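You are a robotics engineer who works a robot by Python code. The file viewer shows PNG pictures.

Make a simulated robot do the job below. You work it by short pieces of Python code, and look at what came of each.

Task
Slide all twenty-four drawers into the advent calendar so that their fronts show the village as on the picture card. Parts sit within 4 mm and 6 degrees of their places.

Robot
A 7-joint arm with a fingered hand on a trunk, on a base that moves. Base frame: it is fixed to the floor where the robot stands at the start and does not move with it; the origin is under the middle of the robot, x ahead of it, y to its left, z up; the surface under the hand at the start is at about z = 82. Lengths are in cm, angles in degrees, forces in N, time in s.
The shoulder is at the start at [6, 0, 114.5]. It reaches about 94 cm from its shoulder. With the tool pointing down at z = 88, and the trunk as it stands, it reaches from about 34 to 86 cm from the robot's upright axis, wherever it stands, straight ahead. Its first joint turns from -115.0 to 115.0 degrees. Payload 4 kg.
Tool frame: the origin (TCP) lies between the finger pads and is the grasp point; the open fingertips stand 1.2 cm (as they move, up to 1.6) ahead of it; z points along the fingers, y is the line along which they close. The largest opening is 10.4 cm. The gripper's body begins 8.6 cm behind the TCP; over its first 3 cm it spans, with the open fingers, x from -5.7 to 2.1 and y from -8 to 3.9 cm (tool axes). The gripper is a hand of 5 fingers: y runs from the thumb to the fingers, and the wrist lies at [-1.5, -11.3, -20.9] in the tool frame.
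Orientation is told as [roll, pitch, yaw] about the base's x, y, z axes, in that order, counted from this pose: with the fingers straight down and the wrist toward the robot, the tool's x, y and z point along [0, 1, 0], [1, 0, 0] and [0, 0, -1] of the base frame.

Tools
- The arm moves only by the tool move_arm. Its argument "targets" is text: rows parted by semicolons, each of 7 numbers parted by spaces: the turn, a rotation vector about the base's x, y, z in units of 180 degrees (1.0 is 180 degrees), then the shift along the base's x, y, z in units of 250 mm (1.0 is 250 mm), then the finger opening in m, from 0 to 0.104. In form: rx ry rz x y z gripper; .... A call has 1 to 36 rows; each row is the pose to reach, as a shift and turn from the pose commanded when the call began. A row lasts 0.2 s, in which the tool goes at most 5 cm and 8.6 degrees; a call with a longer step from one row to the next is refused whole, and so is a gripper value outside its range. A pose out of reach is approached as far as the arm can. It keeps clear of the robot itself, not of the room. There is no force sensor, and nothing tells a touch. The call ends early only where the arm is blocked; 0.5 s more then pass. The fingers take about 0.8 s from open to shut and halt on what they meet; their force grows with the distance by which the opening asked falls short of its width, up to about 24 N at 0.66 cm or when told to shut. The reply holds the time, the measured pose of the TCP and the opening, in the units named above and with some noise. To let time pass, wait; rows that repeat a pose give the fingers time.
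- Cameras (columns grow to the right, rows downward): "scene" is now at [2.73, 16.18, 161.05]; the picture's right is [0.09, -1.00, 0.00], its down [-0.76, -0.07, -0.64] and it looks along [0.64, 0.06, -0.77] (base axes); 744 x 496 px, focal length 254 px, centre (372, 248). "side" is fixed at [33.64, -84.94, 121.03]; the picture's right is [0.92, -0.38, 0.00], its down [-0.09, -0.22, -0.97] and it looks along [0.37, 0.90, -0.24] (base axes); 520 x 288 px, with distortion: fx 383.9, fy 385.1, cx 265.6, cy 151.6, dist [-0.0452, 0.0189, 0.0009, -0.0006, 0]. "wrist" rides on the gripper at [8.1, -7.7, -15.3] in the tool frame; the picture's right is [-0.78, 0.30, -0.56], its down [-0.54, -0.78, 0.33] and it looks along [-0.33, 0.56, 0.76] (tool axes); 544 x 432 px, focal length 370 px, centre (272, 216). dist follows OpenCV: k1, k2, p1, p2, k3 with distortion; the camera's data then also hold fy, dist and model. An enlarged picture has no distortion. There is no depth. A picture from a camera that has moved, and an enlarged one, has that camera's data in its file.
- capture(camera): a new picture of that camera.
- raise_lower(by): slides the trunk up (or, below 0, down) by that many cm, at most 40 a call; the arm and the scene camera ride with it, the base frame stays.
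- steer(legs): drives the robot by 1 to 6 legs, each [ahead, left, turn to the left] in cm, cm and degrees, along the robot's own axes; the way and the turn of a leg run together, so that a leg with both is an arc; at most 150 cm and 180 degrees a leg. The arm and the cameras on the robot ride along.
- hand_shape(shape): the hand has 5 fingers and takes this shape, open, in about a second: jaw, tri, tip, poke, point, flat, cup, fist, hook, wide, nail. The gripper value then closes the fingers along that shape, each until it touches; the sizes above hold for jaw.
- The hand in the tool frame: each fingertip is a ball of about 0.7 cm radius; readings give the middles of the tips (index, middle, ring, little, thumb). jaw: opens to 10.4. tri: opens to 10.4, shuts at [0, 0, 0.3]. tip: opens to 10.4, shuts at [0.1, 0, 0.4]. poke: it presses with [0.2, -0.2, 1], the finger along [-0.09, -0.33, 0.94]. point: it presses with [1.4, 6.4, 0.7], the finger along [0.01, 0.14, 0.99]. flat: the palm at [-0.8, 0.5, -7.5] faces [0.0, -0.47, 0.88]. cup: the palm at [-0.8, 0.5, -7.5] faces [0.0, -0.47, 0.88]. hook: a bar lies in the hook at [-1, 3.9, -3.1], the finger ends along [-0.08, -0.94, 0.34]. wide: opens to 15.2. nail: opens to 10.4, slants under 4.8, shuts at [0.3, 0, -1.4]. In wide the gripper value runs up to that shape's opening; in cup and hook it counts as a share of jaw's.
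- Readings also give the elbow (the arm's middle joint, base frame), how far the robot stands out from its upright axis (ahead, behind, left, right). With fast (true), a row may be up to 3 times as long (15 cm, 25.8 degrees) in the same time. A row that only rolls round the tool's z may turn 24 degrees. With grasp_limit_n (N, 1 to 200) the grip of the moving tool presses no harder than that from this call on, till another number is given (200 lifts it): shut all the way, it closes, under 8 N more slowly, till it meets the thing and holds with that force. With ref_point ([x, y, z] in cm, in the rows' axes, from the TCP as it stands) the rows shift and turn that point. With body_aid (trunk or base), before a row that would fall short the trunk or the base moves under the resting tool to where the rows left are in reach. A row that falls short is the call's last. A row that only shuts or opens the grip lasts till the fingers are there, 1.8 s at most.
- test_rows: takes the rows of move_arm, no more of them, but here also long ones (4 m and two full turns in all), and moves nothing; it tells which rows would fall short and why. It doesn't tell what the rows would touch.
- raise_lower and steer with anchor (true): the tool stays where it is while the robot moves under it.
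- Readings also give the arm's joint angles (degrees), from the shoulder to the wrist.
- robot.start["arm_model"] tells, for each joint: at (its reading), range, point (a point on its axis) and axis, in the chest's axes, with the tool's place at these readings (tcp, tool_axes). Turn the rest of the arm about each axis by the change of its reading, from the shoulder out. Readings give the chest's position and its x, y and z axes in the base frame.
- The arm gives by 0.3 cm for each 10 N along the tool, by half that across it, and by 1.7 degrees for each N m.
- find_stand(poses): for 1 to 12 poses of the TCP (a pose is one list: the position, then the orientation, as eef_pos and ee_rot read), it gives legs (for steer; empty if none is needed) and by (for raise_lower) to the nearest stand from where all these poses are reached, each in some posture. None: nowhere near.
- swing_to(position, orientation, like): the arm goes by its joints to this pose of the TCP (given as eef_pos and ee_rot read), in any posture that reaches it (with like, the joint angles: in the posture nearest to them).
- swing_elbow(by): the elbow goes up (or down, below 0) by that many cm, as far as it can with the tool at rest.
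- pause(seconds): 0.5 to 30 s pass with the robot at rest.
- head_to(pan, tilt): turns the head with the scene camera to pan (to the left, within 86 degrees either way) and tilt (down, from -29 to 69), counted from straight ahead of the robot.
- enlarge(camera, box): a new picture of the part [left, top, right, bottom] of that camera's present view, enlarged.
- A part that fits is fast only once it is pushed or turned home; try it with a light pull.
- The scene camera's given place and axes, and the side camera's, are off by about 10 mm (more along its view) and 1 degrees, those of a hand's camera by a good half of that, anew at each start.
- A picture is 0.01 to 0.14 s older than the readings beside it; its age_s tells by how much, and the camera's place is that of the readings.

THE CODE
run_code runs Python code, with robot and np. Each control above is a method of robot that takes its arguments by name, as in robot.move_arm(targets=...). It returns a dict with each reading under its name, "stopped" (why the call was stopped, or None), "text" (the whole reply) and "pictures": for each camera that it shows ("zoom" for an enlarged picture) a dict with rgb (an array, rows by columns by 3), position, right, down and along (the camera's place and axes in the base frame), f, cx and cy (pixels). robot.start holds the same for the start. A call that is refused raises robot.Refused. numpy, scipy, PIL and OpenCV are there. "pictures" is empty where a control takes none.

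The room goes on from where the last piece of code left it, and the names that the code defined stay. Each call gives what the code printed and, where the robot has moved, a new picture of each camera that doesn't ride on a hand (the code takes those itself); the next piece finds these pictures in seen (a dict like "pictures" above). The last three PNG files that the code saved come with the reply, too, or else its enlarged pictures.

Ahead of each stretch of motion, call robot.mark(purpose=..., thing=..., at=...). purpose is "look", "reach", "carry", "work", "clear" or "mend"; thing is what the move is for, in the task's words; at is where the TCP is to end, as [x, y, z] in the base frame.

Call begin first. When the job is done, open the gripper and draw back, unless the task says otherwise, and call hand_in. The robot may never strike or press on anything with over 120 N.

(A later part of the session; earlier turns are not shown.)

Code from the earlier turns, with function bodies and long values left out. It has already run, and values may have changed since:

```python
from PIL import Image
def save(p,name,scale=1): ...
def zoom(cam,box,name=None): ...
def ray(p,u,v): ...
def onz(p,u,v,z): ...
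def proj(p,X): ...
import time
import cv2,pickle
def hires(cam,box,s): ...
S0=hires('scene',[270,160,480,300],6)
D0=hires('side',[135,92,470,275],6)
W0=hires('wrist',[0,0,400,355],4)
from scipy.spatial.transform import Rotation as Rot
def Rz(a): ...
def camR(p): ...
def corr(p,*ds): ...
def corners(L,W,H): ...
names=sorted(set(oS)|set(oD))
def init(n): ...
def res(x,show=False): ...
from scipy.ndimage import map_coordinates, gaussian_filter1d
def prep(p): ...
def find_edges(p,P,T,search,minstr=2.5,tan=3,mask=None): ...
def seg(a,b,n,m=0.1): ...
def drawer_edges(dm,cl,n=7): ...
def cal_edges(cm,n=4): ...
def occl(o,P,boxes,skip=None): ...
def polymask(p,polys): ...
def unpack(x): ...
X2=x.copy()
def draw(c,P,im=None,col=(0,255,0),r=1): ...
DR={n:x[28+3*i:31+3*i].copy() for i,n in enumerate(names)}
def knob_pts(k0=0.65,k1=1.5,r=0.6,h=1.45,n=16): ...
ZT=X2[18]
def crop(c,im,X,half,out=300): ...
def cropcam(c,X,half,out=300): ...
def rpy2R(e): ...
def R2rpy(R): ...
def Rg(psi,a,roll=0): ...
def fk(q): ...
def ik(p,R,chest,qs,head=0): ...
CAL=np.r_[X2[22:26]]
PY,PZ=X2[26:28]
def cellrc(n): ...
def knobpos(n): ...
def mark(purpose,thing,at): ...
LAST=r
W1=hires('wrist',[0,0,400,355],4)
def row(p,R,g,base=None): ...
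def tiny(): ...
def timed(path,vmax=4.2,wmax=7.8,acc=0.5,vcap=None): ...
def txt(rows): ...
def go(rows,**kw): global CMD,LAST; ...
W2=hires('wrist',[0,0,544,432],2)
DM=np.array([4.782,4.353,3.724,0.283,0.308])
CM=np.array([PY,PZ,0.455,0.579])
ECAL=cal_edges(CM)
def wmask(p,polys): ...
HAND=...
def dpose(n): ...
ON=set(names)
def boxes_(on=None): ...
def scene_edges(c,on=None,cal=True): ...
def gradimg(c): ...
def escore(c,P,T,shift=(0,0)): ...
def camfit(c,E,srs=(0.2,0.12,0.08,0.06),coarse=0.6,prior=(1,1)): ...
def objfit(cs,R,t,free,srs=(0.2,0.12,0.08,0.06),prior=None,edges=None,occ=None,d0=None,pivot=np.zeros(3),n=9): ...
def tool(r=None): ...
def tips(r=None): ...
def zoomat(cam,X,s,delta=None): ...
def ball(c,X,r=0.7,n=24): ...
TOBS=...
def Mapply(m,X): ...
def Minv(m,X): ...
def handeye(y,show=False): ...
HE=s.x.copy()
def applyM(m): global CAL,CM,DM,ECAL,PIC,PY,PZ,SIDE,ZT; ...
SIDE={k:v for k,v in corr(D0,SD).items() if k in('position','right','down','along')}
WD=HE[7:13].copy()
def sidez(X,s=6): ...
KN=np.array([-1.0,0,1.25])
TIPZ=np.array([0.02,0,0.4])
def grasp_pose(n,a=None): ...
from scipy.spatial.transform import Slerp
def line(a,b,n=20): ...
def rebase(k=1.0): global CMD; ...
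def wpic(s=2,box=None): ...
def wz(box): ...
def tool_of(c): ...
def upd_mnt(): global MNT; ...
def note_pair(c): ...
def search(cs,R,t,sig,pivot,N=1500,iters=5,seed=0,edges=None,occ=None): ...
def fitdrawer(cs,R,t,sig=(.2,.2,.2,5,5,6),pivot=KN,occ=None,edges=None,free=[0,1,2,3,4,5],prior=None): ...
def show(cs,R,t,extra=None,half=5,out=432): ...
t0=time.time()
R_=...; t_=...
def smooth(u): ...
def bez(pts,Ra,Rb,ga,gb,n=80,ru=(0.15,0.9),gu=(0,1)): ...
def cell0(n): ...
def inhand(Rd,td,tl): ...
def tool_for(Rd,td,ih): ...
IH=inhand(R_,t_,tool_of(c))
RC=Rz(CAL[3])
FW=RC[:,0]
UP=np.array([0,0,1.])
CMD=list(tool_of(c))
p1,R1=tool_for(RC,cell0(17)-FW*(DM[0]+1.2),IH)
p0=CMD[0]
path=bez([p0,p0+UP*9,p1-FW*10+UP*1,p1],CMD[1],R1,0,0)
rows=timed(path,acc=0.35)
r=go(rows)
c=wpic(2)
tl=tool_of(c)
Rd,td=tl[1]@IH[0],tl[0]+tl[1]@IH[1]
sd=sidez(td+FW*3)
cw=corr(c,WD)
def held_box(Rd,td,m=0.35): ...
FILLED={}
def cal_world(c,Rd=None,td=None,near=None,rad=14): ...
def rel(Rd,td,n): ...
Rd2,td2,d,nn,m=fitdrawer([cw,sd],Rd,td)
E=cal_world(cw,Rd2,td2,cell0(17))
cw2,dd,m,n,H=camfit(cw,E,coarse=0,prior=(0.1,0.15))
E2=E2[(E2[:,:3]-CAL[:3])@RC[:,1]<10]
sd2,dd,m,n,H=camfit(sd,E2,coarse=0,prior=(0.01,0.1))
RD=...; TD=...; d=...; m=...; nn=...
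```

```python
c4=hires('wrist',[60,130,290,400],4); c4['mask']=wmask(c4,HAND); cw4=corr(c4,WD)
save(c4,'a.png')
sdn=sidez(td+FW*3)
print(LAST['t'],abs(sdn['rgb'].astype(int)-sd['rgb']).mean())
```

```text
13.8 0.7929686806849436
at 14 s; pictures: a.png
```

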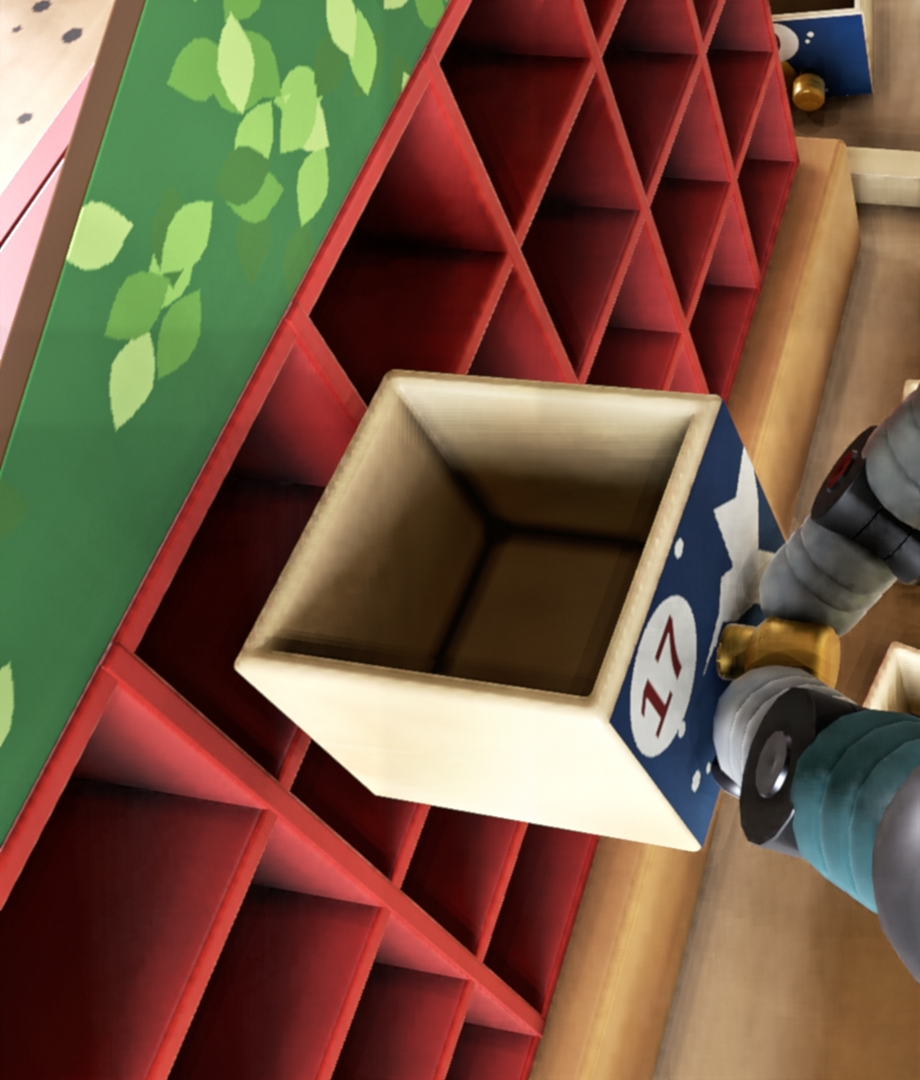

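```python
ex,ey,ez=np.eye(3)
def seg2(a,b,n,n1,n2,m=0.12):
    S=seg(a,b,n,m); return np.c_[S,np.tile(n1,(n,1)),np.tile(n2,(n,1))]
def drawer_raw(dm,n=9):
    L,W,H,t,tf=dm[:5]; C=corners(L,W,H); I=np.array([[tf,W/2-t,H],[tf,-W/2+t,H],[L-t,-W/2+t,H],[L-t,W/2-t,H]]); N=[-ex,-ey,ex,ey]; S=[]
    for i in range(4):
        k=(i+1)%4
        S+=[seg2(C[i],C[k],n,ez,N[i],.08),seg2(I[i],I[k],n-2,ez,-N[i]),seg2(C[4+i],C[4+k],n-2,-ez,N[i],.08),seg2(C[i],C[4+i],n-2,N[i],N[i-1],.1)]
    return np.vstack(S)
def cal_raw(cm,n=5):
    py,pz,t=cm[:3]; S=[]
    for i in range(6):
        for j in range(4):
            y0=-(i-3)*py-t/2; y1=-(i-2)*py+t/2; z0=(j-2)*pz+t/2; z1=(j-1)*pz-t/2
            q=[[0,y0,z0],[0,y1,z0],[0,y1,z1],[0,y0,z1]]; N=[ez,ey,-ez,-ey]
            for k in range(4): S.append(seg2(q[k],q[(k+1)%4],n,-ex,N[k],.15))
    return np.vstack(S)
def contour(E,cl,rb):
    """returns points, tangents, weight (0 hidden), outward dirs"""
    P,T,n1,n2=E[:,:3],E[:,3:6],E[:,6:9],E[:,9:12]; v=cl-P; v/=np.linalg.norm(v,axis=1,keepdims=True)
    s1=(n1*v).sum(1); s2=(n2*v).sum(1); m=np.cross(T,v); m/=np.linalg.norm(m,axis=1,keepdims=True)+1e-9; m*=np.sign((m*(n1+n2)).sum(1))[:,None]
    sil=(s1>0)!=(s2>0); both=(s1>0)&(s2>0)
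    Q=P-rb*(n1+n2)+rb*np.where(sil[:,None],m,(n1+n2)/2**.5)
    w=np.where(sil,np.clip(np.maximum(s1,s2)*8,0.3,1),np.where(both,np.where(np.minimum(s1,s2)>0.08,0.25,0.1),0))
    return Q,T,w,m*sil[:,None]
def find2(p,P,T,M,search,pol=0.35,minstr=2.0,tan=3):
    g=prep(p); uv=proj(p,P); t=proj(p,P+0.05*T)-uv; t/=np.linalg.norm(t,axis=1,keepdims=True)+1e-9; n=np.stack([-t[:,1],t[:,0]],1)
    sg=np.sign(((proj(p,P+0.05*M)-uv)*n).sum(1).round(6))
    s=np.arange(-search-3,search+3.01,0.5); a=np.linspace(-tan,tan,5)
    Q=uv[:,None,None,:]+n[:,None,None,:]*s[None,:,None,None]+t[:,None,None,:]*a[None,None,:,None]-0.5
    h,w=g.shape[:2]; ok=(Q[...,0].min((1,2))>2)&(Q[...,0].max((1,2))<w-3)&(Q[...,1].min((1,2))>2)&(Q[...,1].max((1,2))<h-3)
    if p.get('mask') is not None: ok&=p['mask'][uv[:,1].clip(0,h-1).astype(int),uv[:,0].clip(0,w-1).astype(int)]==0
    V=cv2.remap(g,Q[...,0].reshape(len(P),-1).astype(np.float32),Q[...,1].reshape(len(P),-1).astype(np.float32),cv2.INTER_LINEAR).reshape(len(P),len(s),5,3).mean(2)
    dV=gaussian_filter1d(V,1.2,axis=1,order=1,mode='nearest')*2; G=np.linalg.norm(dV,axis=2)
    pk=np.zeros_like(G); pk[:,1:-1]=np.where((G[:,1:-1]>=G[:,:-2])&(G[:,1:-1]>G[:,2:]),G[:,1:-1],0); pk[:,abs(s)>search]=0
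    pk=pk*np.where(dV.sum(2)*sg[:,None]>0,pol,1)
    sc=pk**.7*np.exp(-0.5*(s/(0.9*search))**2); k=sc.argmax(1).clip(1,len(s)-2); i=np.arange(len(P))
    st=pk[i,k]; den=G[i,k-1]-2*G[i,k]+G[i,k+1]; off=s[k]+0.25*np.clip((G[i,k-1]-G[i,k+1])/np.where(abs(den)<1e-6,-1e-6,den),-1,1)
    ok&=st>minstr
    return np.where(ok)[0],(uv+n*off[:,None])[ok],n[ok],st[ok]
def rv(d): return Rot.from_rotvec(np.radians(d)).as_matrix()
def gn(par,blocks,free,iters=4,cov=False):
    """par: dict name->array; blocks: (keys,fn,robust). Gauss-Newton with Cauchy weights"""
    off={}; n=0
    for k in free: off[k]=n; n+=len(par[k])
    for it in range(iters):
        Hh=np.eye(n)*1e-6; g=np.zeros(n)
        for keys,fn,rob in blocks:
            a=[par[k] for k in keys]; r0=fn(*a); w=1/(1+r0**2) if rob else np.ones(len(r0)); J=[]; idx=[]
            for q,k in enumerate(keys):
                if k not in off: continue
                for j in range(len(a[q])):
                    b=list(a); b[q]=a[q].copy(); b[q][j]+=1e-3; J.append((fn(*b)-r0)/1e-3); idx.append(off[k]+j)
            if not idx: continue
            J=np.array(J); Hh[np.ix_(idx,idx)]+=(J*w)@J.T; g[idx]+=(J*w)@r0
        st=-np.linalg.solve(Hh,g)
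        for k in free: par[k]=par[k]+st[off[k]:off[k]+len(par[k])]
    if cov: sdv=np.sqrt(np.diag(np.linalg.inv(Hh))); return {k:sdv[off[k]:off[k]+len(par[k])] for k in free}
def prior(k,mu,sg): return ((k,),lambda v:(v-mu)/np.array(sg),False)
def edge_block(par,c,camkeys,posefn,posekeys,rawfn,dimkey,sr,occ=None,sel=None,wt=1.0,stats=None):
    cam=corr(c,*[par[k] for k in camkeys]); R,t=posefn(*[par[k] for k in posekeys]); cl=(cam['position']-t)@R; dv=par[dimkey].copy()
    Q,T,w,M=contour(rawfn(dv),cl,dv[-1]); P=Q@R.T+t; g=(w>0)&((P-cam['position'])@cam['along']>4)
    uv=proj(cam,P); h,wd=c['rgb'].shape[:2]; g&=(uv[:,0]>0)&(uv[:,0]<wd)&(uv[:,1]>0)&(uv[:,1]<h)
    if g.sum()<6: return None
    if occ: g&=~occl(cam['position'],P,*occ)
    if sel is not None: g&=sel(P)
    g=np.where(g)[0]
    if len(g)<6: return None
    k=c['f']/np.median((P[g]-cam['position'])@cam['along']); prep(c); cam['g']=c['g']
    i,uv,nn,st=find2(cam,P[g],T[g]@R.T,M[g]@R.T,max(2,sr*k))
    if len(i)<6: return None
    g=g[i]; ww=w[g]*np.minimum(1,st/10)**.5/max(0.5,0.012*k,0.2*sr*k)*wt; Qg=Q[g]; cache={}
    def fn(*a):
        cd=a[:len(camkeys)]; R,t=posefn(*a[len(camkeys):-1]); v=a[-1]
        if np.array_equal(v,dv): X=Qg
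        else: X=contour(rawfn(v)[g],cl,v[-1])[0]
        return ((proj(corr(c,*cd),X@R.T+t)-uv)*nn).sum(1)*ww
    fn.info=(uv,w[g],ww,k)
    return (tuple(camkeys)+tuple(posekeys)+(dimkey,),fn,True)
def geom(c,g): return dict(c,**{k:g[k] for k in('position','right','down','along')})
# joint fit of all pictures so far
def mvM(c,m):
    Q=rv(m[3:6]); return dict(c,position=Mapply(m,c['position']),right=Q@c['right'],down=Q@c['down'],along=Q@c['along'])
S0c=mvM(corr(S0,X2[:6]),HE[:7]); D0c=geom(D0,SIDE)
par={'WD':WD.copy(),'side':np.zeros(6),'S0':np.zeros(6),'zt':np.array([ZT]),'cal':CAL.copy(),'dm':np.r_[4.83,4.39,3.76,0.3,0.32,0.05],'cm':np.r_[PY,PZ,0.4,0.05],'held':np.zeros(6)}
for n in names: par['d'+n]=DR[n].copy()
WP={'W0':W0,'W1':W1,'W2':W2,'W3':c}
for k in WP: par[k]=np.zeros(6)
def heldpose(R,t): return lambda d:(R@rv(d[3:]),t+R@(d[:3]+KN-rv(d[3:])@KN))
HP=heldpose(Rd2,td2); calpose=lambda v:(Rz(v[3]),v[:3]); tabpose=lambda v,z:(Rz(v[2]),np.r_[v[:2],z[0]])
CALBOX={'cal':(RC,CAL[:3],np.array([0.3,-15,-13]),np.array([5,15,12]))}
t0=time.time()
for sr in (0.3,0.2,0.12,0.08,0.06):
    B=[prior('WD',0,[.5]*6),prior('side',0,[1]*6),prior('S0',0,[1]*6),prior('dm',par['dm'].copy(),[.1]*6),prior('cm',par['cm'].copy(),[.1]*4)]+[prior(k,0,[.05]*3+[.1]*3) for k in WP]+[prior('d'+n,DR[n],[1,1,10]) for n in names]
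    bx={**boxes_(names),**CALBOX}
    for cc,ck in [(S0c,['S0']),(D0c,['side']),(W0,['WD','W0']),(W1,['WD','W1']),(W2,['WD','W2'])]:
        for n in names: B.append(edge_block(par,cc,ck,tabpose,['d'+n,'zt'],lambda v:drawer_raw(v,6),'dm',min(sr,.12),(bx,n),wt=.6))
        if cc is not W2: B.append(edge_block(par,cc,ck,calpose,['cal'],cal_raw,'cm',min(sr,.12),wt=.6))
    hb=held_box(*HP(par['held']))
    for cc,ck in [(c,['WD','W3']),(c4,['WD','W3']),(sd,['side'])]:
        B.append(edge_block(par,cc,ck,calpose,['cal'],cal_raw,'cm',sr,(hb,),sel=(lambda P:(P-CAL[:3])@RC[:,1]<10) if cc is sd else None))
        B.append(edge_block(par,cc,ck,HP,['held'],drawer_raw,'dm',sr))
    for k,cc,X,uv,sg in TOBS:
        if k=='w': B.append((('WD',),lambda d,cc=cc,X=X,uv=uv,sg=sg:(proj(corr(cc,d),X)[0]-uv)*18/cc['f']/sg,False))
        else: B.append((('side',),lambda d,cc=geom(cc,SIDE),X=X,uv=uv,sg=sg:(proj(corr(cc,d),X)[0]-uv)*95/cc['f']/sg,False))
    B=[b for b in B if b]; sdv=gn(par,B,list(par),2,cov=True)
    print(sr,round(time.time()-t0),par['dm'],par['cm'],par['cal'],par['zt'],par['held'])
for k in ['WD','side','S0','W0','W1','W2','W3']: print(k,par[k])
def showblocks(c,B,X,half=6,out=700,cam=None):
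    cam=cam or c; im=crop(cam,c['rgb'],X,half,out); u0,v0=proj(cam,X)[0]; k=out/(2*half*cam['f']/np.linalg.norm(cam['position']-X))
    for b in B:
        if b is None: continue
        uv,w,ww,kk=b[1].info; r=b[1](*[par[q] for q in b[0]])/ww/kk
        for (u,v),a,e in zip(uv,w,r): cv2.circle(im,(int(((u-u0)*k+out/2-.5)*16),int(((v-v0)*k+out/2-.5)*16)),32 if a>.28 else 16,(0,255,0) if abs(e)<.025 else (255,255,0) if abs(e)<.05 else (255,0,255),-1,cv2.LINE_AA,4)
    return im
X=td2+FW*3+UP*2
Image.fromarray(np.hstack([showblocks(c4,B[-8:-6],X,cam=corr(c4,par['WD'])),showblocks(sd,B[-6:-4],X)])).save('a.png')
```

```text
0.3 8 [4.808 4.391 3.791 0.299 0.312 0.064] [4.93  4.322 0.472 0.055] [87.176  8.998 95.905  8.671] [82.024] [-0.034  0.093 -0.045  0.167 -1.019 -0.505]
0.2 16 [4.831 4.418 3.82  0.319 0.334 0.108] [4.932 4.325 0.476 0.111] [87.15   8.977 95.899  8.634] [82.005] [-0.059  0.088 -0.066  0.187 -1.112 -0.448]
0.12 23 [4.84  4.426 3.831 0.325 0.343 0.124] [4.931 4.326 0.463 0.122] [87.135  8.977 95.892  8.643] [81.996] [-0.072  0.092 -0.076  0.137 -1.109 -0.469]
0.08 30 [4.845 4.432 3.829 0.331 0.35  0.128] [4.931 4.327 0.451 0.118] [87.132  8.976 95.884  8.657] [81.992] [-0.083  0.095 -0.08   0.075 -1.1   -0.49 ]
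0.06 37 [4.847 4.433 3.829 0.332 0.352 0.129] [4.931 4.327 0.442 0.115] [87.13   8.975 95.882  8.66 ] [81.99] [-0.089  0.096 -0.08   0.058 -1.109 -0.492]
WD [ 0.328 -0.301  0.154 -0.027  0.484  0.049]
side [-0.177 -0.05  -0.155 -0.029  0.124  0.014]
S0 [-0.007  0.066 -0.106  0.056  0.021  0.086]
W0 [-0.018  0.036 -0.076 -0.001 -0.019 -0.028]
W1 [ 0.022 -0.046  0.035  0.043 -0.01   0.065]
W2 [-0.035 -0.03   0.017  0.028  0.026 -0.009]
W3 [ 0.039  0.051  0.033 -0.093  0.03  -0.023]
at 14 s; pictures: a.png
```

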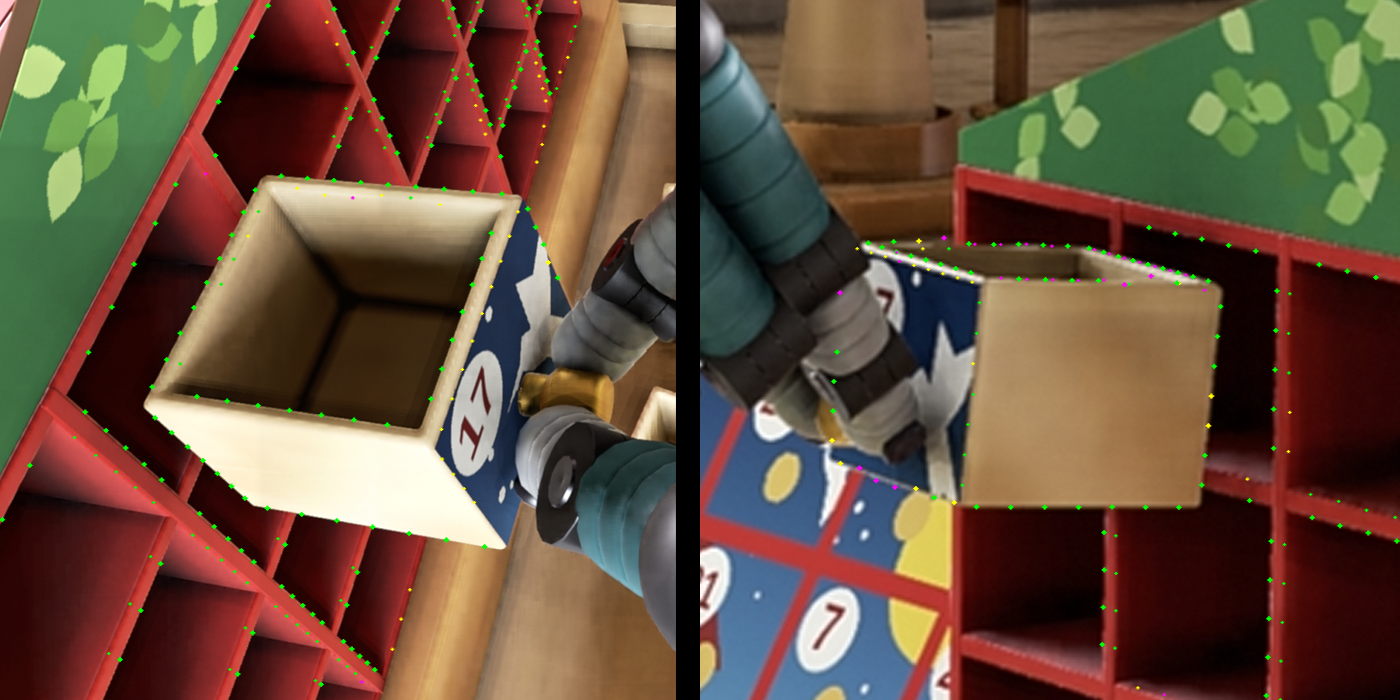

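```python
def adopt():
    global WD,SIDE,ZT,CAL,RC,FW,PY,PZ,DM,DMv,CMv,CALBOX
    WD=par['WD'].copy(); SIDE={k:v for k,v in corr(geom(D0,SIDE),par['side']).items() if k in('position','right','down','along')}; par['side']=np.zeros(6)
    ZT=par['zt'][0]; CAL=par['cal'].copy(); RC=Rz(CAL[3]); FW=RC[:,0]; PY,PZ=par['cm'][:2]; DMv=par['dm'].copy(); CMv=par['cm'].copy(); DM=np.r_[DMv[:3]-0.01,0.3,0.32]
    for n in names: DR[n]=par['d'+n].copy()
    CALBOX={'cal':(RC,CAL[:3],np.array([0.3,-15,-13]),np.array([5,15,12]))}
RD,TD=HP(par['held']); camtrue=corr(c,par['WD'],par['W3']); adopt(); print(rel(RD,TD,17))
def uncorr(c,d):
    R=camR(c)@rv(d[3:]).T; return dict(c,position=c['position']-R@d[:3],right=R[:,0],down=R[:,1],along=R[:,2])
TL=tool_of(uncorr(camtrue,WD)); print('tool err',TL[0]-CMD[0],np.degrees(Rot.from_matrix(TL[1]@CMD[1].T).as_rotvec()))
cD_=geom(D0,SIDE)
def onplane(c,uv,X,n):
    o,d=ray(c,*uv); return o+d*((X-o)@n)/(d@n)
for uv in [(1265,604),(1345,589),(1355,587),(1287,211),(1370,198),(1379,197)]: print(((onplane(cD_,uv,CAL[:3]-RC[:,1]*(3*PY+.2),RC[:,1])-CAL[:3])@RC).round(2),end=' ')
CW,CH=PY-0.402,PZ-0.402
def lead_pose(n,depth,lat,ver,yaw,up):
    """drawer pose from the place of its lower left rear corner in the cell"""
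    Rd=RC@rv([0,0,-yaw])@rv([0,-up,0]); o=cell0(n)+[0,0,DM[2]/2]+RC@[depth,CW/2-lat,-CH/2+ver]
    return Rd,o-Rd@[DM[0],DM[1]/2,0]
def lead_of(n,Rd,td):
    e=(td+Rd@[DM[0],DM[1]/2,0]-cell0(n)-[0,0,DM[2]/2])@RC; a=Rot.from_matrix(RC.T@Rd).as_euler('xyz',degrees=True)
    return np.array([e[0],CW/2-e[1],e[2]+CH/2,-a[2],-a[1],a[0]])
def measure(n,ih,srs=(0.45,0.3,0.2,0.12,0.08,0.06),pic='a.png',wide=False):
    c=wpic(2,[0,60,320,432]); note_pair(c); tl=tool_of(c); Rd,td=tl[1]@ih[0],tl[0]+tl[1]@ih[1]; sd=sidez(td+Rd@[3.5,0,1.5])
    if wide:
        d0,_=search([corr(c,WD),sd],Rd,td,(.15,.15,.15,2,4,4),KN); Rd,td=heldpose(Rd,td)(d0); srs=srs[2:]
    P={'WD':WD,'w':np.zeros(6),'s':np.zeros(6),'cal':CAL,'dm':DMv,'cm':CMv,'h':np.zeros(6)}; hp=heldpose(Rd,td); X=cell0(n)+UP*2
    for sr in srs:
        hb=held_box(*hp(P['h'])); ob={**hb,**{k:knobbox(k) for k in FILLED}}
        out=lambda Q:((Q-CAL[:3])@FW<-0.15)|~occl(corr(c,WD)['position'],Q,{'c':(RC,CAL[:3],np.array([-.15,-15,-13]),np.array([5,15,12]))})
        B=[edge_block(P,c,['WD','w'],calpose,['cal'],cal_raw,'cm',min(sr,.15),(ob,),sel=lambda Q:np.linalg.norm(Q-X,axis=1)<16),
           edge_block(P,c,['WD','w'],hp,['h'],drawer_raw,'dm',sr,sel=out),
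           edge_block(P,sd,['s'],calpose,['cal'],cal_raw,'cm',min(sr,.1),(ob,),sel=lambda Q:((Q-X)@RC[:,1]<0)|(Q[:,2]<X[2]-4)),
           edge_block(P,sd,['s'],hp,['h'],drawer_raw,'dm',sr,sel=lambda Q:(Q-CAL[:3])@FW<-0.15)]
        sdv=gn(P,[b for b in B if b]+[prior('w',0,[.06]*3+[.1]*3),prior('s',0,[.003]*3+[.004]*3),prior('h',0,[.3]*3+[5]*3)],['w','s','h'],2,cov=True)
    Rd,td=hp(P['h']); TL=tool_of(uncorr(corr(c,WD,P['w']),WD))
    def fr(b): 
        if b is None: return None
        uv,w,ww,k=b[1].info; e=abs(b[1](*[P[q] for q in b[0]])/ww/k)[w>.28]; return '%d/%d'%((e<.035).sum(),len(e))
    print('lead(depth,lat,ver,yaw,up,roll)',lead_of(n,Rd,td).round(2),'inl',[fr(b) for b in B],'w',P['w'].round(2),'h',P['h'].round(2))
    print('  tool-cmd',(TL[0]-CMD[0]).round(2),np.degrees(Rot.from_matrix(TL[1]@CMD[1].T).as_rotvec()).round(2),'tips in drawer',((np.array(LAST['fingertips'])[[0,4]]@TL[1].T+TL[0]-td)@Rd).round(2).tolist())
    global par; sv=par; par=P; Xc=td+Rd@[3,0,2]
    if pic: Image.fromarray(np.hstack([showblocks(c,B[:2],Xc,6,440,cam=corr(c,WD)),showblocks(sd,B[2:],Xc,5,440)])).save(pic)
    par=sv
    return dict(Rd=Rd,td=td,TL=TL,ih=inhand(Rd,td,TL),c=c,sd=sd,P=P)
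def knobbox(n): return (RC,cell0(n),np.array([-1.6,-.7,.55]),np.array([0.1,.7,1.95]))
def cmd_for(M,Rd,td,cmd0):
    """command that takes the measured drawer to (Rd,td)"""
    dR=Rd@M['Rd'].T; p=td+dR@(M['TL'][0]-M['td']); return cmd0[0]+p-M['TL'][0],dR@cmd0[1]
M=dict(Rd=RD,td=TD,TL=TL,ih=inhand(RD,TD,TL)); print(lead_of(17,RD,TD))
p,R=cmd_for(M,*lead_pose(17,-0.4,0.2,0.2,5,5),CMD); mark('carry','drawer 17',p)
rows=timed(line((*CMD,0),(p,R,0)),vmax=1.5,wmax=5); r=go(rows+[rows[-1]])
M=measure(17,M['ih'])
```

```text
(array([-1.168, -0.026, -0.319]), array([ 1.008,  5.109, -2.073]))
tool err [-0.018  0.106  0.09 ] [ 0.401  0.106 -0.145]
[  0.09 -14.99  -8.7 ] [  4.9  -14.99  -8.88] [  5.52 -14.99  -8.9 ] [  0.11 -14.99   8.76] [  4.9  -14.99   8.89] [  5.44 -14.99   8.89] [-1.256  0.044 -0.222  2.034 -5.126  0.918]
t 15.2 rows 6 err [0.04 0.01 0.04] [0.1 0.1 0. ] g 0.7 q [-28  49  -8  88  99 -49  14] chest z 115.53 
lead(depth,lat,ver,yaw,up,roll) [-0.38  0.26  0.15  4.78  4.93 -0.13] inl ['97/97', '51/51', '68/68', '50/57'] w [-0.16 -0.01  0.12 -0.01  0.   -0.03] h [ 0.15 -0.03 -0.04  0.16  0.01  0.12]
  tool-cmd [0.05 0.02 0.04] [0.14 0.15 0.03] tips in drawer [[-0.85, -0.88, 1.23], [-0.99, 1.0, 1.2]]
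at 15 s; pictures: scene, side, a.png
```

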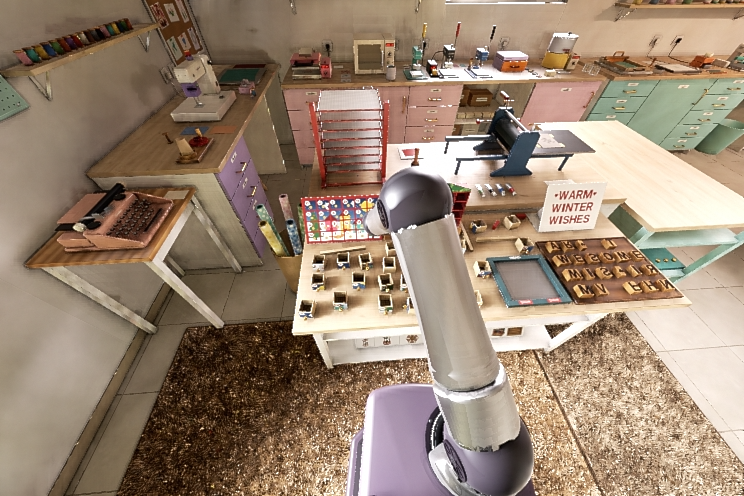

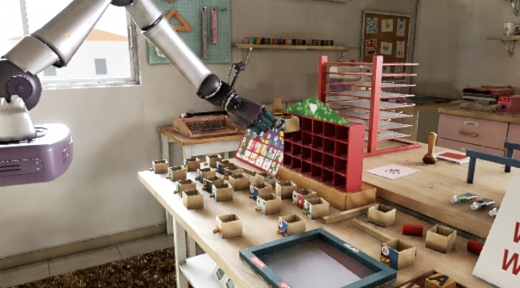

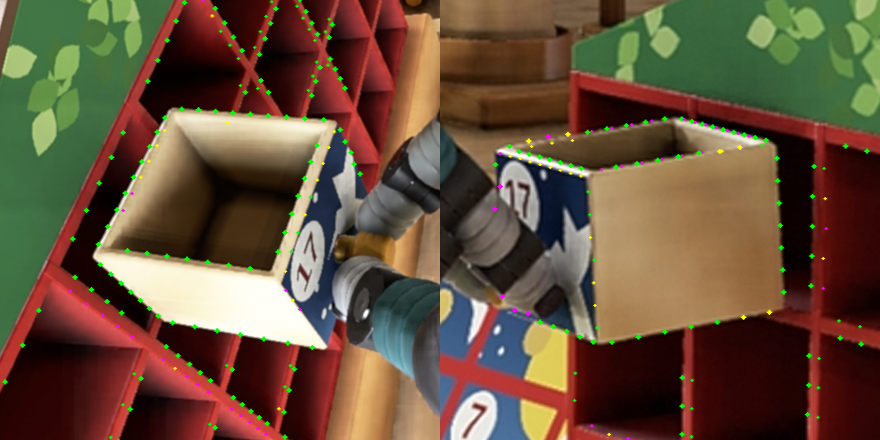

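```python
def ins_rows(n,M,steps):
    c0=list(CMD); return [(*cmd_for(M,*lead_pose(n,*s),c0),0) for s in steps]
steps=[(-0.05,.19,.18,5,5),(0.13,.15,.14,5,5),(0.18,0.0,-0.02,5,5),(0.3,-0.01,-0.04,5,5),(0.6,0.02,0,4,4),(1.0,0.04,0.02,2.5,2.5),(1.5,0.06,0.04,1.2,1.2)]
rows=ins_rows(17,M,steps); mark('carry','drawer 17',rows[-1][0]); r=go(rows)
M2=measure(17,M['ih'])
```

```text
t 17.0 rows 7 err [ 0.02  0.09 -0.01] [ 0.5  0.3 -0.3] g 0.7 q [-24  49  -6  84 102 -46   4] chest z 115.53 
lead(depth,lat,ver,yaw,up,roll) [1.57 0.08 0.07 1.28 1.79 0.38] inl ['88/88', '28/28', '71/71', '26/33'] w [-0.17 -0.03 -0.   -0.05  0.11 -0.02] h [ 0.14  0.02  0.04  0.21 -0.61  0.08]
  tool-cmd [ 0.09  0.02 -0.01] [ 0.31  0.32 -0.18] tips in drawer [[-0.87, -0.87, 1.22], [-0.84, 1.0, 1.33]]
at 17 s; pictures: scene, side, a.png
```

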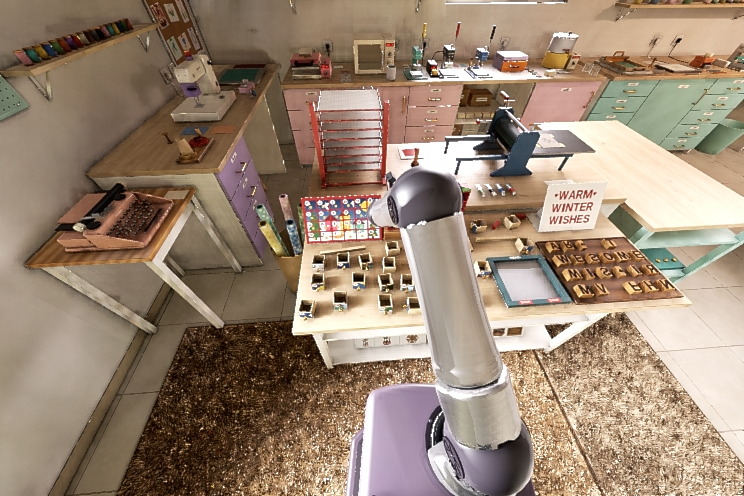

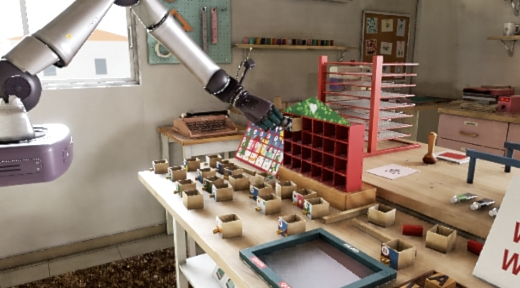

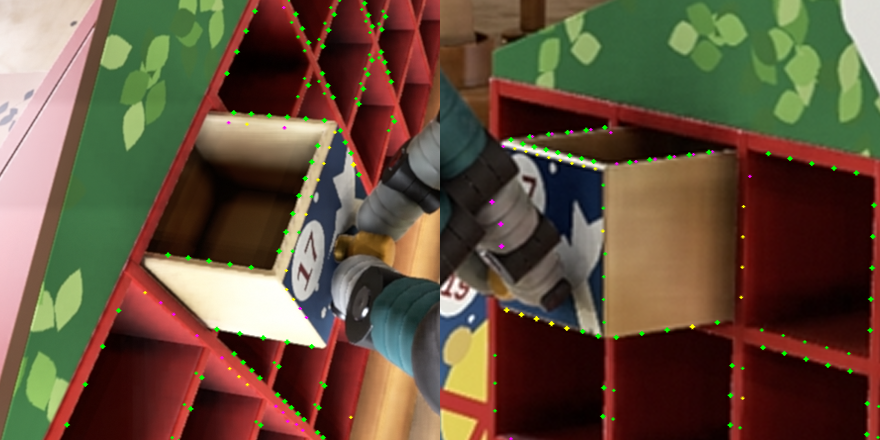

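```python
steps=[(2.1,.055,.04,.4,.4),(3.0,.055,.04,0,0),(3.9,0.055,0.04,0,0),(4.55,0.055,0.04,0,0),(4.93,0.055,0.04,0,0)]
rows=ins_rows(17,M2,steps); mark('carry','drawer 17',rows[-1][0]); r=go(rows); print(r['fingertips'][0],r['fingertips'][4])
c=wz([100,190,340,380]); sd=sidez(cell0(17)+UP*2)
Image.fromarray(np.hstack([c['rgb'],cropcam(sd,cell0(17)+UP*2,4,432)['rgb']])).save('a.png')
```

```text
t 18.3 rows 5 err [-0.09  0.    0.03] [ 0.4  0.3 -0.2] g 0.7 q [-21  53  -4  76 105 -47  -5] chest z 115.53 
[0.09, 0.78, 0.43] [0.12, -1.09, 0.27]
at 18 s; pictures: scene, side, a.png
```

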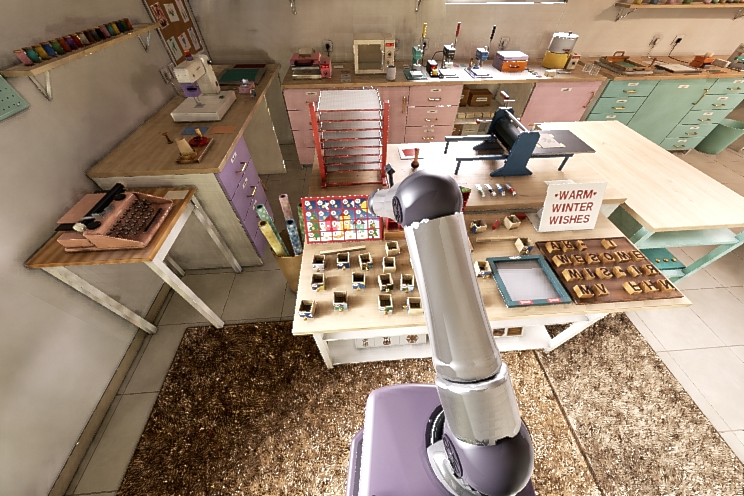

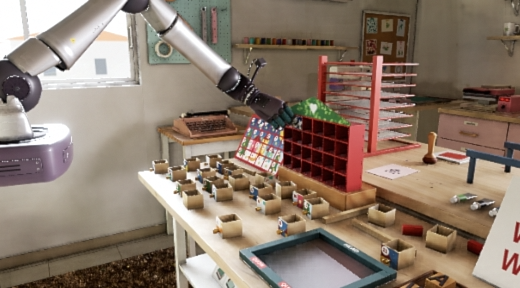

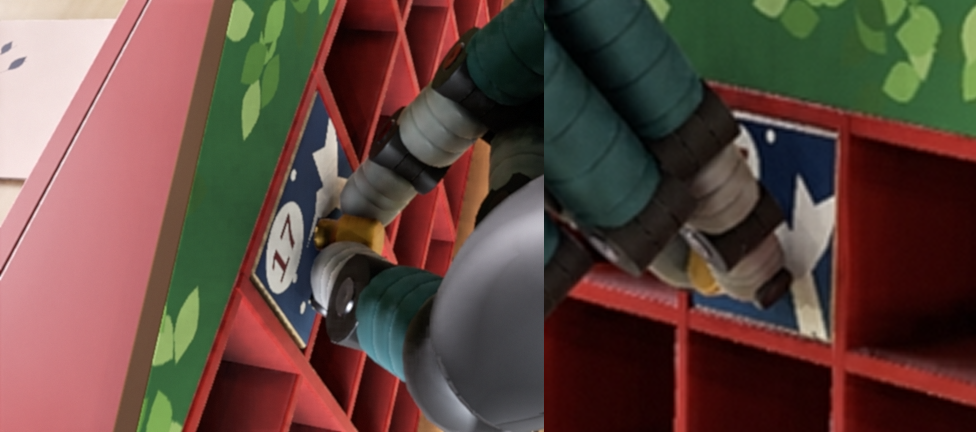

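```python
def hand_spheres(g):
    h=max(g,1.0)/2+0.7
    ch=[[((0,h,.4),.7),((.3,h+1.2,-1.6),.8),((.6,h*.5+3.3,-4),.95),((1,4.2,-8.5),1.25)],
        [((0,-h,.3),.7),((0,-h-.9,-1.9),.9),((0,-h*.5-3.2,-5.5),1.2),((0,-3.8,-10),1.7)],
        [((-.9,-.4,-5),.7),((-1,1.3,-3.3),.8),((-1.1,4.1,-4),.9),((-1,4.4,-8.5),1.1)],
        [((-2.5,-.7,-5.8),.7),((-2.6,.9,-3.8),.8),((-2.9,3.8,-4.3),.9),((-2.9,4,-8.5),1.1)],
        [((-3.6,-.8,-6.4),.7),((-4,.6,-4.6),.8),((-4.7,3,-4.8),.9),((-4.7,3.3,-8.8),1.1),((-4.2,-4.5,-15),1.6)],
        [((1,4.2,-8.5),1.25),((.8,-4.5,-15),1.7)],
        [((-1.5,-6.5,-14.5),3.3),((-1.5,-8.5,-17.2),4.3),((-1.5,-11.3,-20.9),5.0)],
        [((8.4,-8.1,-15.9),2.1),((3,-10,-20),1.6)]]
    S=[]
    for c_ in ch:
        for (a,ra),(b,rb) in zip(c_[:-1],c_[1:]):
            for u in np.linspace(0,1,4): S.append([*(np.array(a)*(1-u)+np.array(b)*u),ra*(1-u)+rb*u])
    return np.array(S)
cS_=corr(S0c,par['S0'])
def obst(skip=()):
    O={'table':(np.eye(3),np.array([70,0,ZT]),np.array([-60,-150,-4]),np.array([100,150,0])),
       'cal':(RC,CAL[:3],np.array([0,-15,-9]),np.array([5.5,15,10])),'plinth':(RC,CAL[:3],np.array([-1.6,-16.3,-14]),np.array([8,16.3,-8.9])),
       'card':(RC,CAL[:3],np.array([-2.5,16.5,-14]),np.array([8,44,-8])),'card2':(RC,CAL[:3],np.array([0,16.5,-14]),np.array([8,44,2]))}
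    for k,(w_,h_) in enumerate([(12,11.4),(9,12.6),(6,13.8),(3,15)]): O['roof%d'%k]=(RC,CAL[:3],np.array([0,-w_,9]),np.array([.7,w_,h_]))
    for n in ON:
        if n not in skip: O['d'+n]=(*dpose(n),np.array([0,-2.22,0]),np.array([4.85,2.22,3.83])); O['k'+n]=(*dpose(n),np.array([-1.45,-.55,0]),np.array([0,.55,1.8]))
    for n in FILLED:
        if str(n) not in skip: O['K%s'%n]=(RC,cell0(n),np.array([-1.45,-.55,.7]),np.array([0,.55,1.8]))
    O.update(EXTRA); return O
EXTRA={}
def clearance(rows,O,ih=None,lag=0.22,top=4):
    seq=[(*CMD,rows[0][2])]+list(rows)+[rows[-1]]*2; dense=[]
    for a,b in zip(seq[:-1],seq[1:]): dense+=line(a,b,5)[1:]
    f=[]; p,R=CMD[0].copy(),CMD[1].copy(); k=1-np.exp(-0.05/lag)
    for a in dense:
        p=p+k*(a[0]-p); R=Rot.from_rotvec(k*Rot.from_matrix(a[1]@R.T).as_rotvec()).as_matrix()@R; f.append((p,R,a[2]))
    best={}
    for tag,tr in(('',dense),('~',f)):
        pts=[];rad=[];idx=[]
        for i,(p,R,g) in enumerate(tr):
            S=hand_spheres(g)
            if ih is not None:
                Q=drawer_raw(DMv,3)[:,:3]@ih[0].T+ih[1]; S=np.vstack([S,np.c_[Q,np.zeros(len(Q))]])
            pts.append(S[:,:3]@R.T+p); rad.append(S[:,3]); idx.append(np.c_[np.full(len(S),i//4),np.arange(len(S))])
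        pts=np.vstack(pts); rad=np.concatenate(rad); idx=np.vstack(idx)
        for n,(R,t,lo,hi) in O.items():
            q=(pts-t)@R; dd=np.maximum(lo-q,q-hi); d=np.linalg.norm(np.maximum(dd,0),axis=1)+np.minimum(dd.max(1),0)-rad; j=d.argmin()
            if n not in best or d[j]<best[n][0]: best[n]=(round(float(d[j]),2),'%sr%d.s%d'%(tag,*idx[j]))
    return sorted(best.items(),key=lambda a:a[1][0])[:top]
A=52; YOFF=-4.5; GOPEN=2.3
def grasp_pose(n,a=None,roll=0):
    R=Rz(DR[n][2])@Rg(0,0)@np.eye(3); R=Rz(DR[n][2])@rv([roll,0,0])@Rg(YOFF,a or A); return knobpos(n)-R@TIPZ,R
def plan_reach(n,a=None,back=9,up=15,ru=(0.12,0.75)):
    p,R=grasp_pose(n,a); p0=CMD[0]; D=Rz(DR[n][2])
    path=bez([p0,p0-FW*back+UP*2,p+D@[-3,0,up],p+D@[-2.2,0,6],p],CMD[1],R,GOPEN,GOPEN,ru=ru)
    P=np.array([q[0] for q in path]); cap=np.minimum(1.0+0.55*np.linalg.norm(P-p,axis=1),1.2+0.8*np.linalg.norm(P-p0,axis=1))
    rows=timed(path,acc=0.35,vcap=cap); return rows+[rows[-1]]
def release(n):
    mark('clear','drawer %s'%n,CMD[0]); go([(*CMD,GOPEN)]); FILLED[int(n)]=True
release(17)
rows=plan_reach('4'); print(len(rows),clearance(rows,obst(),top=6)); print(robot.test_rows(targets=txt(rows))['text'][:22]); tiny()
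```

```text
t 19.7 rows 1 err [-0.07 -0.01  0.06] [ 0.4  0.3 -0.2] g 2.37 q [-22  53  -4  76 105 -47  -5] chest z 115.53 
16 [('cal', (0.19, '~r0.s12')), ('d4', (0.23, 'r14.s12')), ('K17', (0.44, '~r1.s12')), ('k4', (0.5, '~r15.s0')), ('table', (0.54, 'r14.s0')), ('roof0', (2.09, '~r0.s3'))]
every row is in reach
at 20 s; pictures: scene, side, t.png
```

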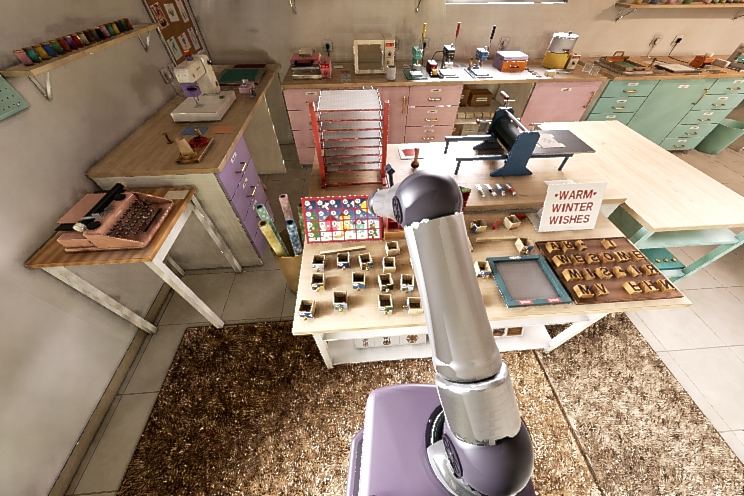

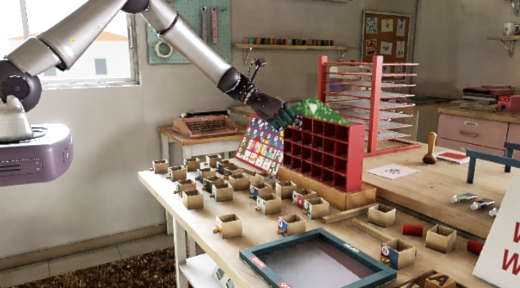

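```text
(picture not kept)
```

```python
def measure_grasp(n,pic='a.png',refit=False):
    c=wpic(2,[0,60,320,432]); note_pair(c)
    P={'WD':WD,'w':np.zeros(6),'dm':DMv,'zt':np.array([ZT]),**{'d'+k:DR[k].copy() for k in ON}}; bx={**boxes_(),**CALBOX}
    cam=corr(c,WD); near=[k for k in ON if np.linalg.norm(knobpos(k)-knobpos(n))<22]
    tl=tool(); 
    def rd(w):  # the reading of the TCP as a second measure
        T=tool_of(uncorr(corr(c,WD,w),WD)); return np.r_[(T[0]-tl[0])/0.07,np.degrees(Rot.from_matrix(T[1]@tl[1].T).as_rotvec())/0.12]
    for sr in (0.3,0.2,0.12,0.08,0.06):
        B=[edge_block(P,c,['WD','w'],tabpose,['d'+k,'zt'],drawer_raw,'dm',sr if k==n else min(sr,.2),(bx,k)) for k in [n]+[k for k in near if k!=n]]
        gn(P,[b for b in B if b]+[prior('w',0,[.09]*3+[.1]*3),(('w',),rd,False)]+[prior('d'+k,DR[k],[.5,.5,5] if refit and k==n else [.04,.04,.4]) for k in near],['w']+['d'+k for k in near],2)
    TL=tool_of(uncorr(corr(c,WD,P['w']),WD)); dd=P['d'+n]-DR[n]; DR[n]=P['d'+n]; Rd,td=dpose(n)
    e=(TL[0]+TL[1]@TIPZ-knobpos(n))@Rd
    uv,w,ww,k=B[0][1].info; r_=abs(B[0][1](*[P[q] for q in B[0][0]])/ww/k)[w>.28]
    print('pinch-knob',e.round(2),'inl %d/%d'%((r_<.035).sum(),len(r_)),'dmap',dd.round(2),'w',P['w'].round(2),'tool-cmd',(TL[0]-CMD[0]).round(2))
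    global par; sv=par; par=P
    if pic: Image.fromarray(showblocks(c,B,td+Rd@[1.5,0,2],6,400,cam=cam)).save(pic)
    par=sv
    return dict(TL=TL,e=e,Rd=Rd,td=td)
mark('reach','drawer 4',rows[-1][0]); r=go(rows); G=measure_grasp('4')
```

```text
t 23.2 rows 16 err [-0.09 -0.06  0.01] [ 0.3 -0.  -0.2] g 2.37 q [ -4  59 -11 130  40 -51  69] chest z 115.52 
pinch-knob [-0.08 -0.09  0.01] inl 52/52 dmap [ 0.01  0.01 -0.06] w [ 0.04 -0.    0.09  0.01  0.02 -0.02] tool-cmd [-0.07 -0.08  0.01]
at 23 s; pictures: scene, side, a.png
```

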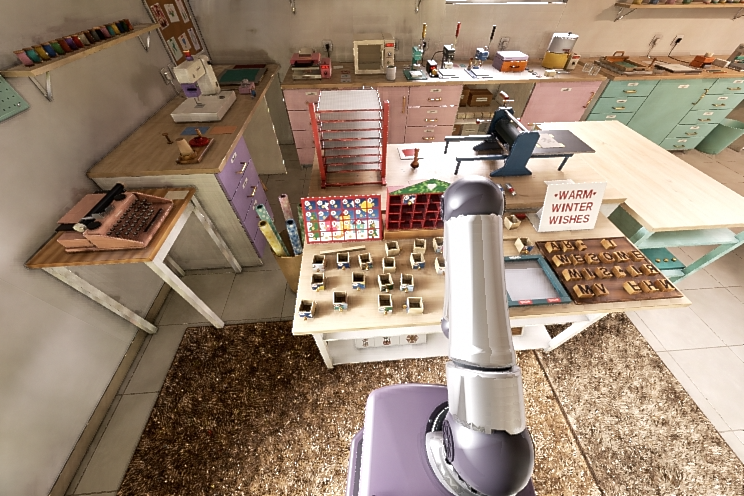

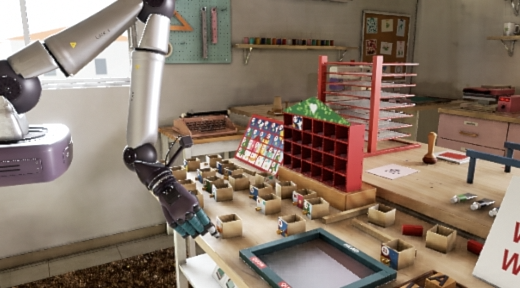

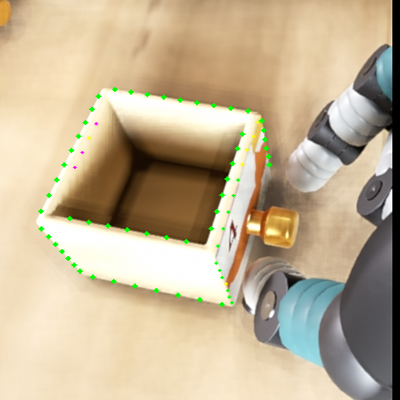

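```python
DROOP=4.5; GF=15
def pinch(n,G):
    e=G['Rd']@G['e']; p=CMD[0]-0.7*e if np.linalg.norm(e)>0.15 else CMD[0]
    mark('reach','drawer %s'%n,p); rows=[(p,CMD[1],0)] if np.linalg.norm(e)<=0.15 else [(p,CMD[1],1.8),(p,CMD[1],0)]
    r=go(rows,grasp_limit_n=GF); print('  tips',r['fingertips'][0],r['fingertips'][4])
    R=G['TL'][1]; Rd=G['Rd']@rv([0,DROOP,0]); kn=CMD[0]+R@TIPZ
    return inhand(Rd,kn-Rd@KN,(CMD[0],R))
def plan_carry(n,ih,up=11,back=9,so=0.8,ru=(0.2,0.85),mid=None):
    p1,R1=tool_for(*lead_pose(n,-so,0.2,0.2,5,5),ih); p0=CMD[0]
    pts=[p0,p0+UP*up*0.6,p0+UP*up]+([mid] if mid is not None else [])+[p1-FW*back+UP*2,p1]
    path=bez(pts,CMD[1],R1,0,0,ru=ru); P=np.array([q[0] for q in path])
    rows=timed(path,acc=0.35,vcap=np.minimum(1.0+0.55*np.linalg.norm(P-p1,axis=1),1.5+0.8*np.linalg.norm(P-p0,axis=1))); return rows+[rows[-1]]
def chk(rows,ih=None,skip=(),lim=0.7,ok=('table',)):
    cl=clearance(rows,obst(skip),ih,top=7); bad=[a for a in cl if a[1][0]<lim and a[0] not in ok]
    tr=robot.test_rows(targets=txt(rows))['text']; good=tr.startswith('every row')
    print('  clear',[(a,b[0],b[1]) for a,b in cl if b[0]<1.6],'' if good else tr[:400])
    return good and not bad
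ih=pinch('4',G); ON.discard('4')
rows=plan_carry(4,ih)
if chk(rows,ih):
    mark('carry','drawer 4',rows[-1][0]); go(rows); M=measure(4,ih,wide=True)
```

```text
t 25.0 rows 1 err [-0.1  -0.06  0.01] [ 0.2  0.1 -0.1] g 0.37 q [ -4  59 -11 130  40 -50  69] chest z 115.52 
  tips [0.25, 0.01, 0.23] [-0.14, -0.76, 0.05]
  clear [('table', -0.42, '~r0.s96'), ('plinth', 0.61, 'r11.s102'), ('cal', 1.09, 'r11.s103'), ('dC', 1.42, 'r11.s90')]
at 26 s; pictures: scene, side
```

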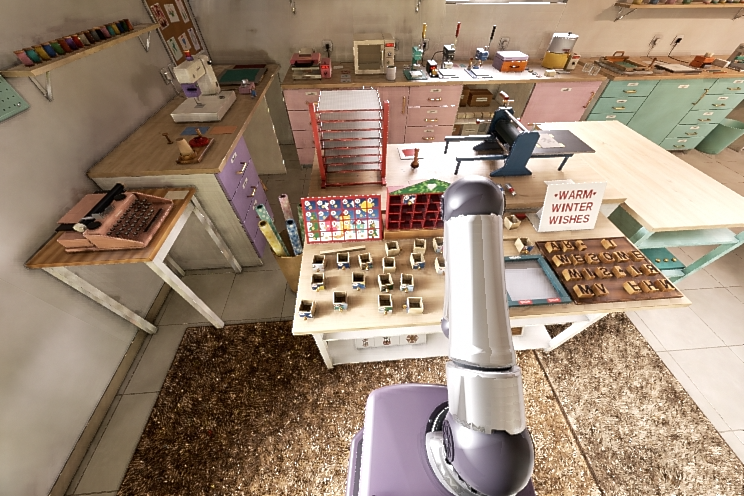

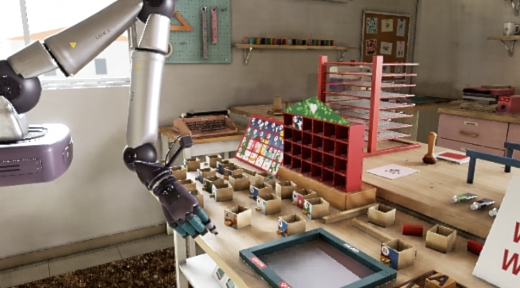

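```python
ON.add('4')
c=wpic(2,[0,60,320,432]); sd=sidez(knobpos('4')+[3,0,1],5)
Image.fromarray(np.hstack([cv2.resize(c['rgb'],(int(c['rgb'].shape[1]*578/c['rgb'].shape[0]),578)),cv2.resize(sd['rgb'],(1040,578))])).save('a.png'); print(LAST['text'])
```

```text
t: 25.0
eef_pos: [53.33, -7.02, 83.55]
ee_rot: [37.9, 0.2, -92.1]
gripper_width: 0.37
shape: tip
fingertips: [[0.25, 0.01, 0.23], [-0.82, -0.35, -5.34], [-2.41, -0.72, -6.18], [-3.59, -0.75, -6.72], [-0.14, -0.76, 0.05]]
joint angles: [-4.0, 59.4, -10.7, 129.9, 40.0, -50.5, 69.1]
elbow: [45.12, 10.11, 132.12]
joints allow a turn about the tool's z of: [40.0, -100.0]
trunk travel left (down, up): [-72.5, 26.5]
robot x, y, heading: [9.21, 7.76, -0.3]
stands out: [45.7, 27.6, 27.6, 27.6]
chest position: [9.13, 8.14, 115.52]
chest axes: [[1.0, -0.0018, -0.0015], [0.0018, 1.0, -0.0005], [0.0015, 0.0005, 1.0]]
head pan, tilt: [5.1, 50.1]
at 26 s; pictures: a.png
```

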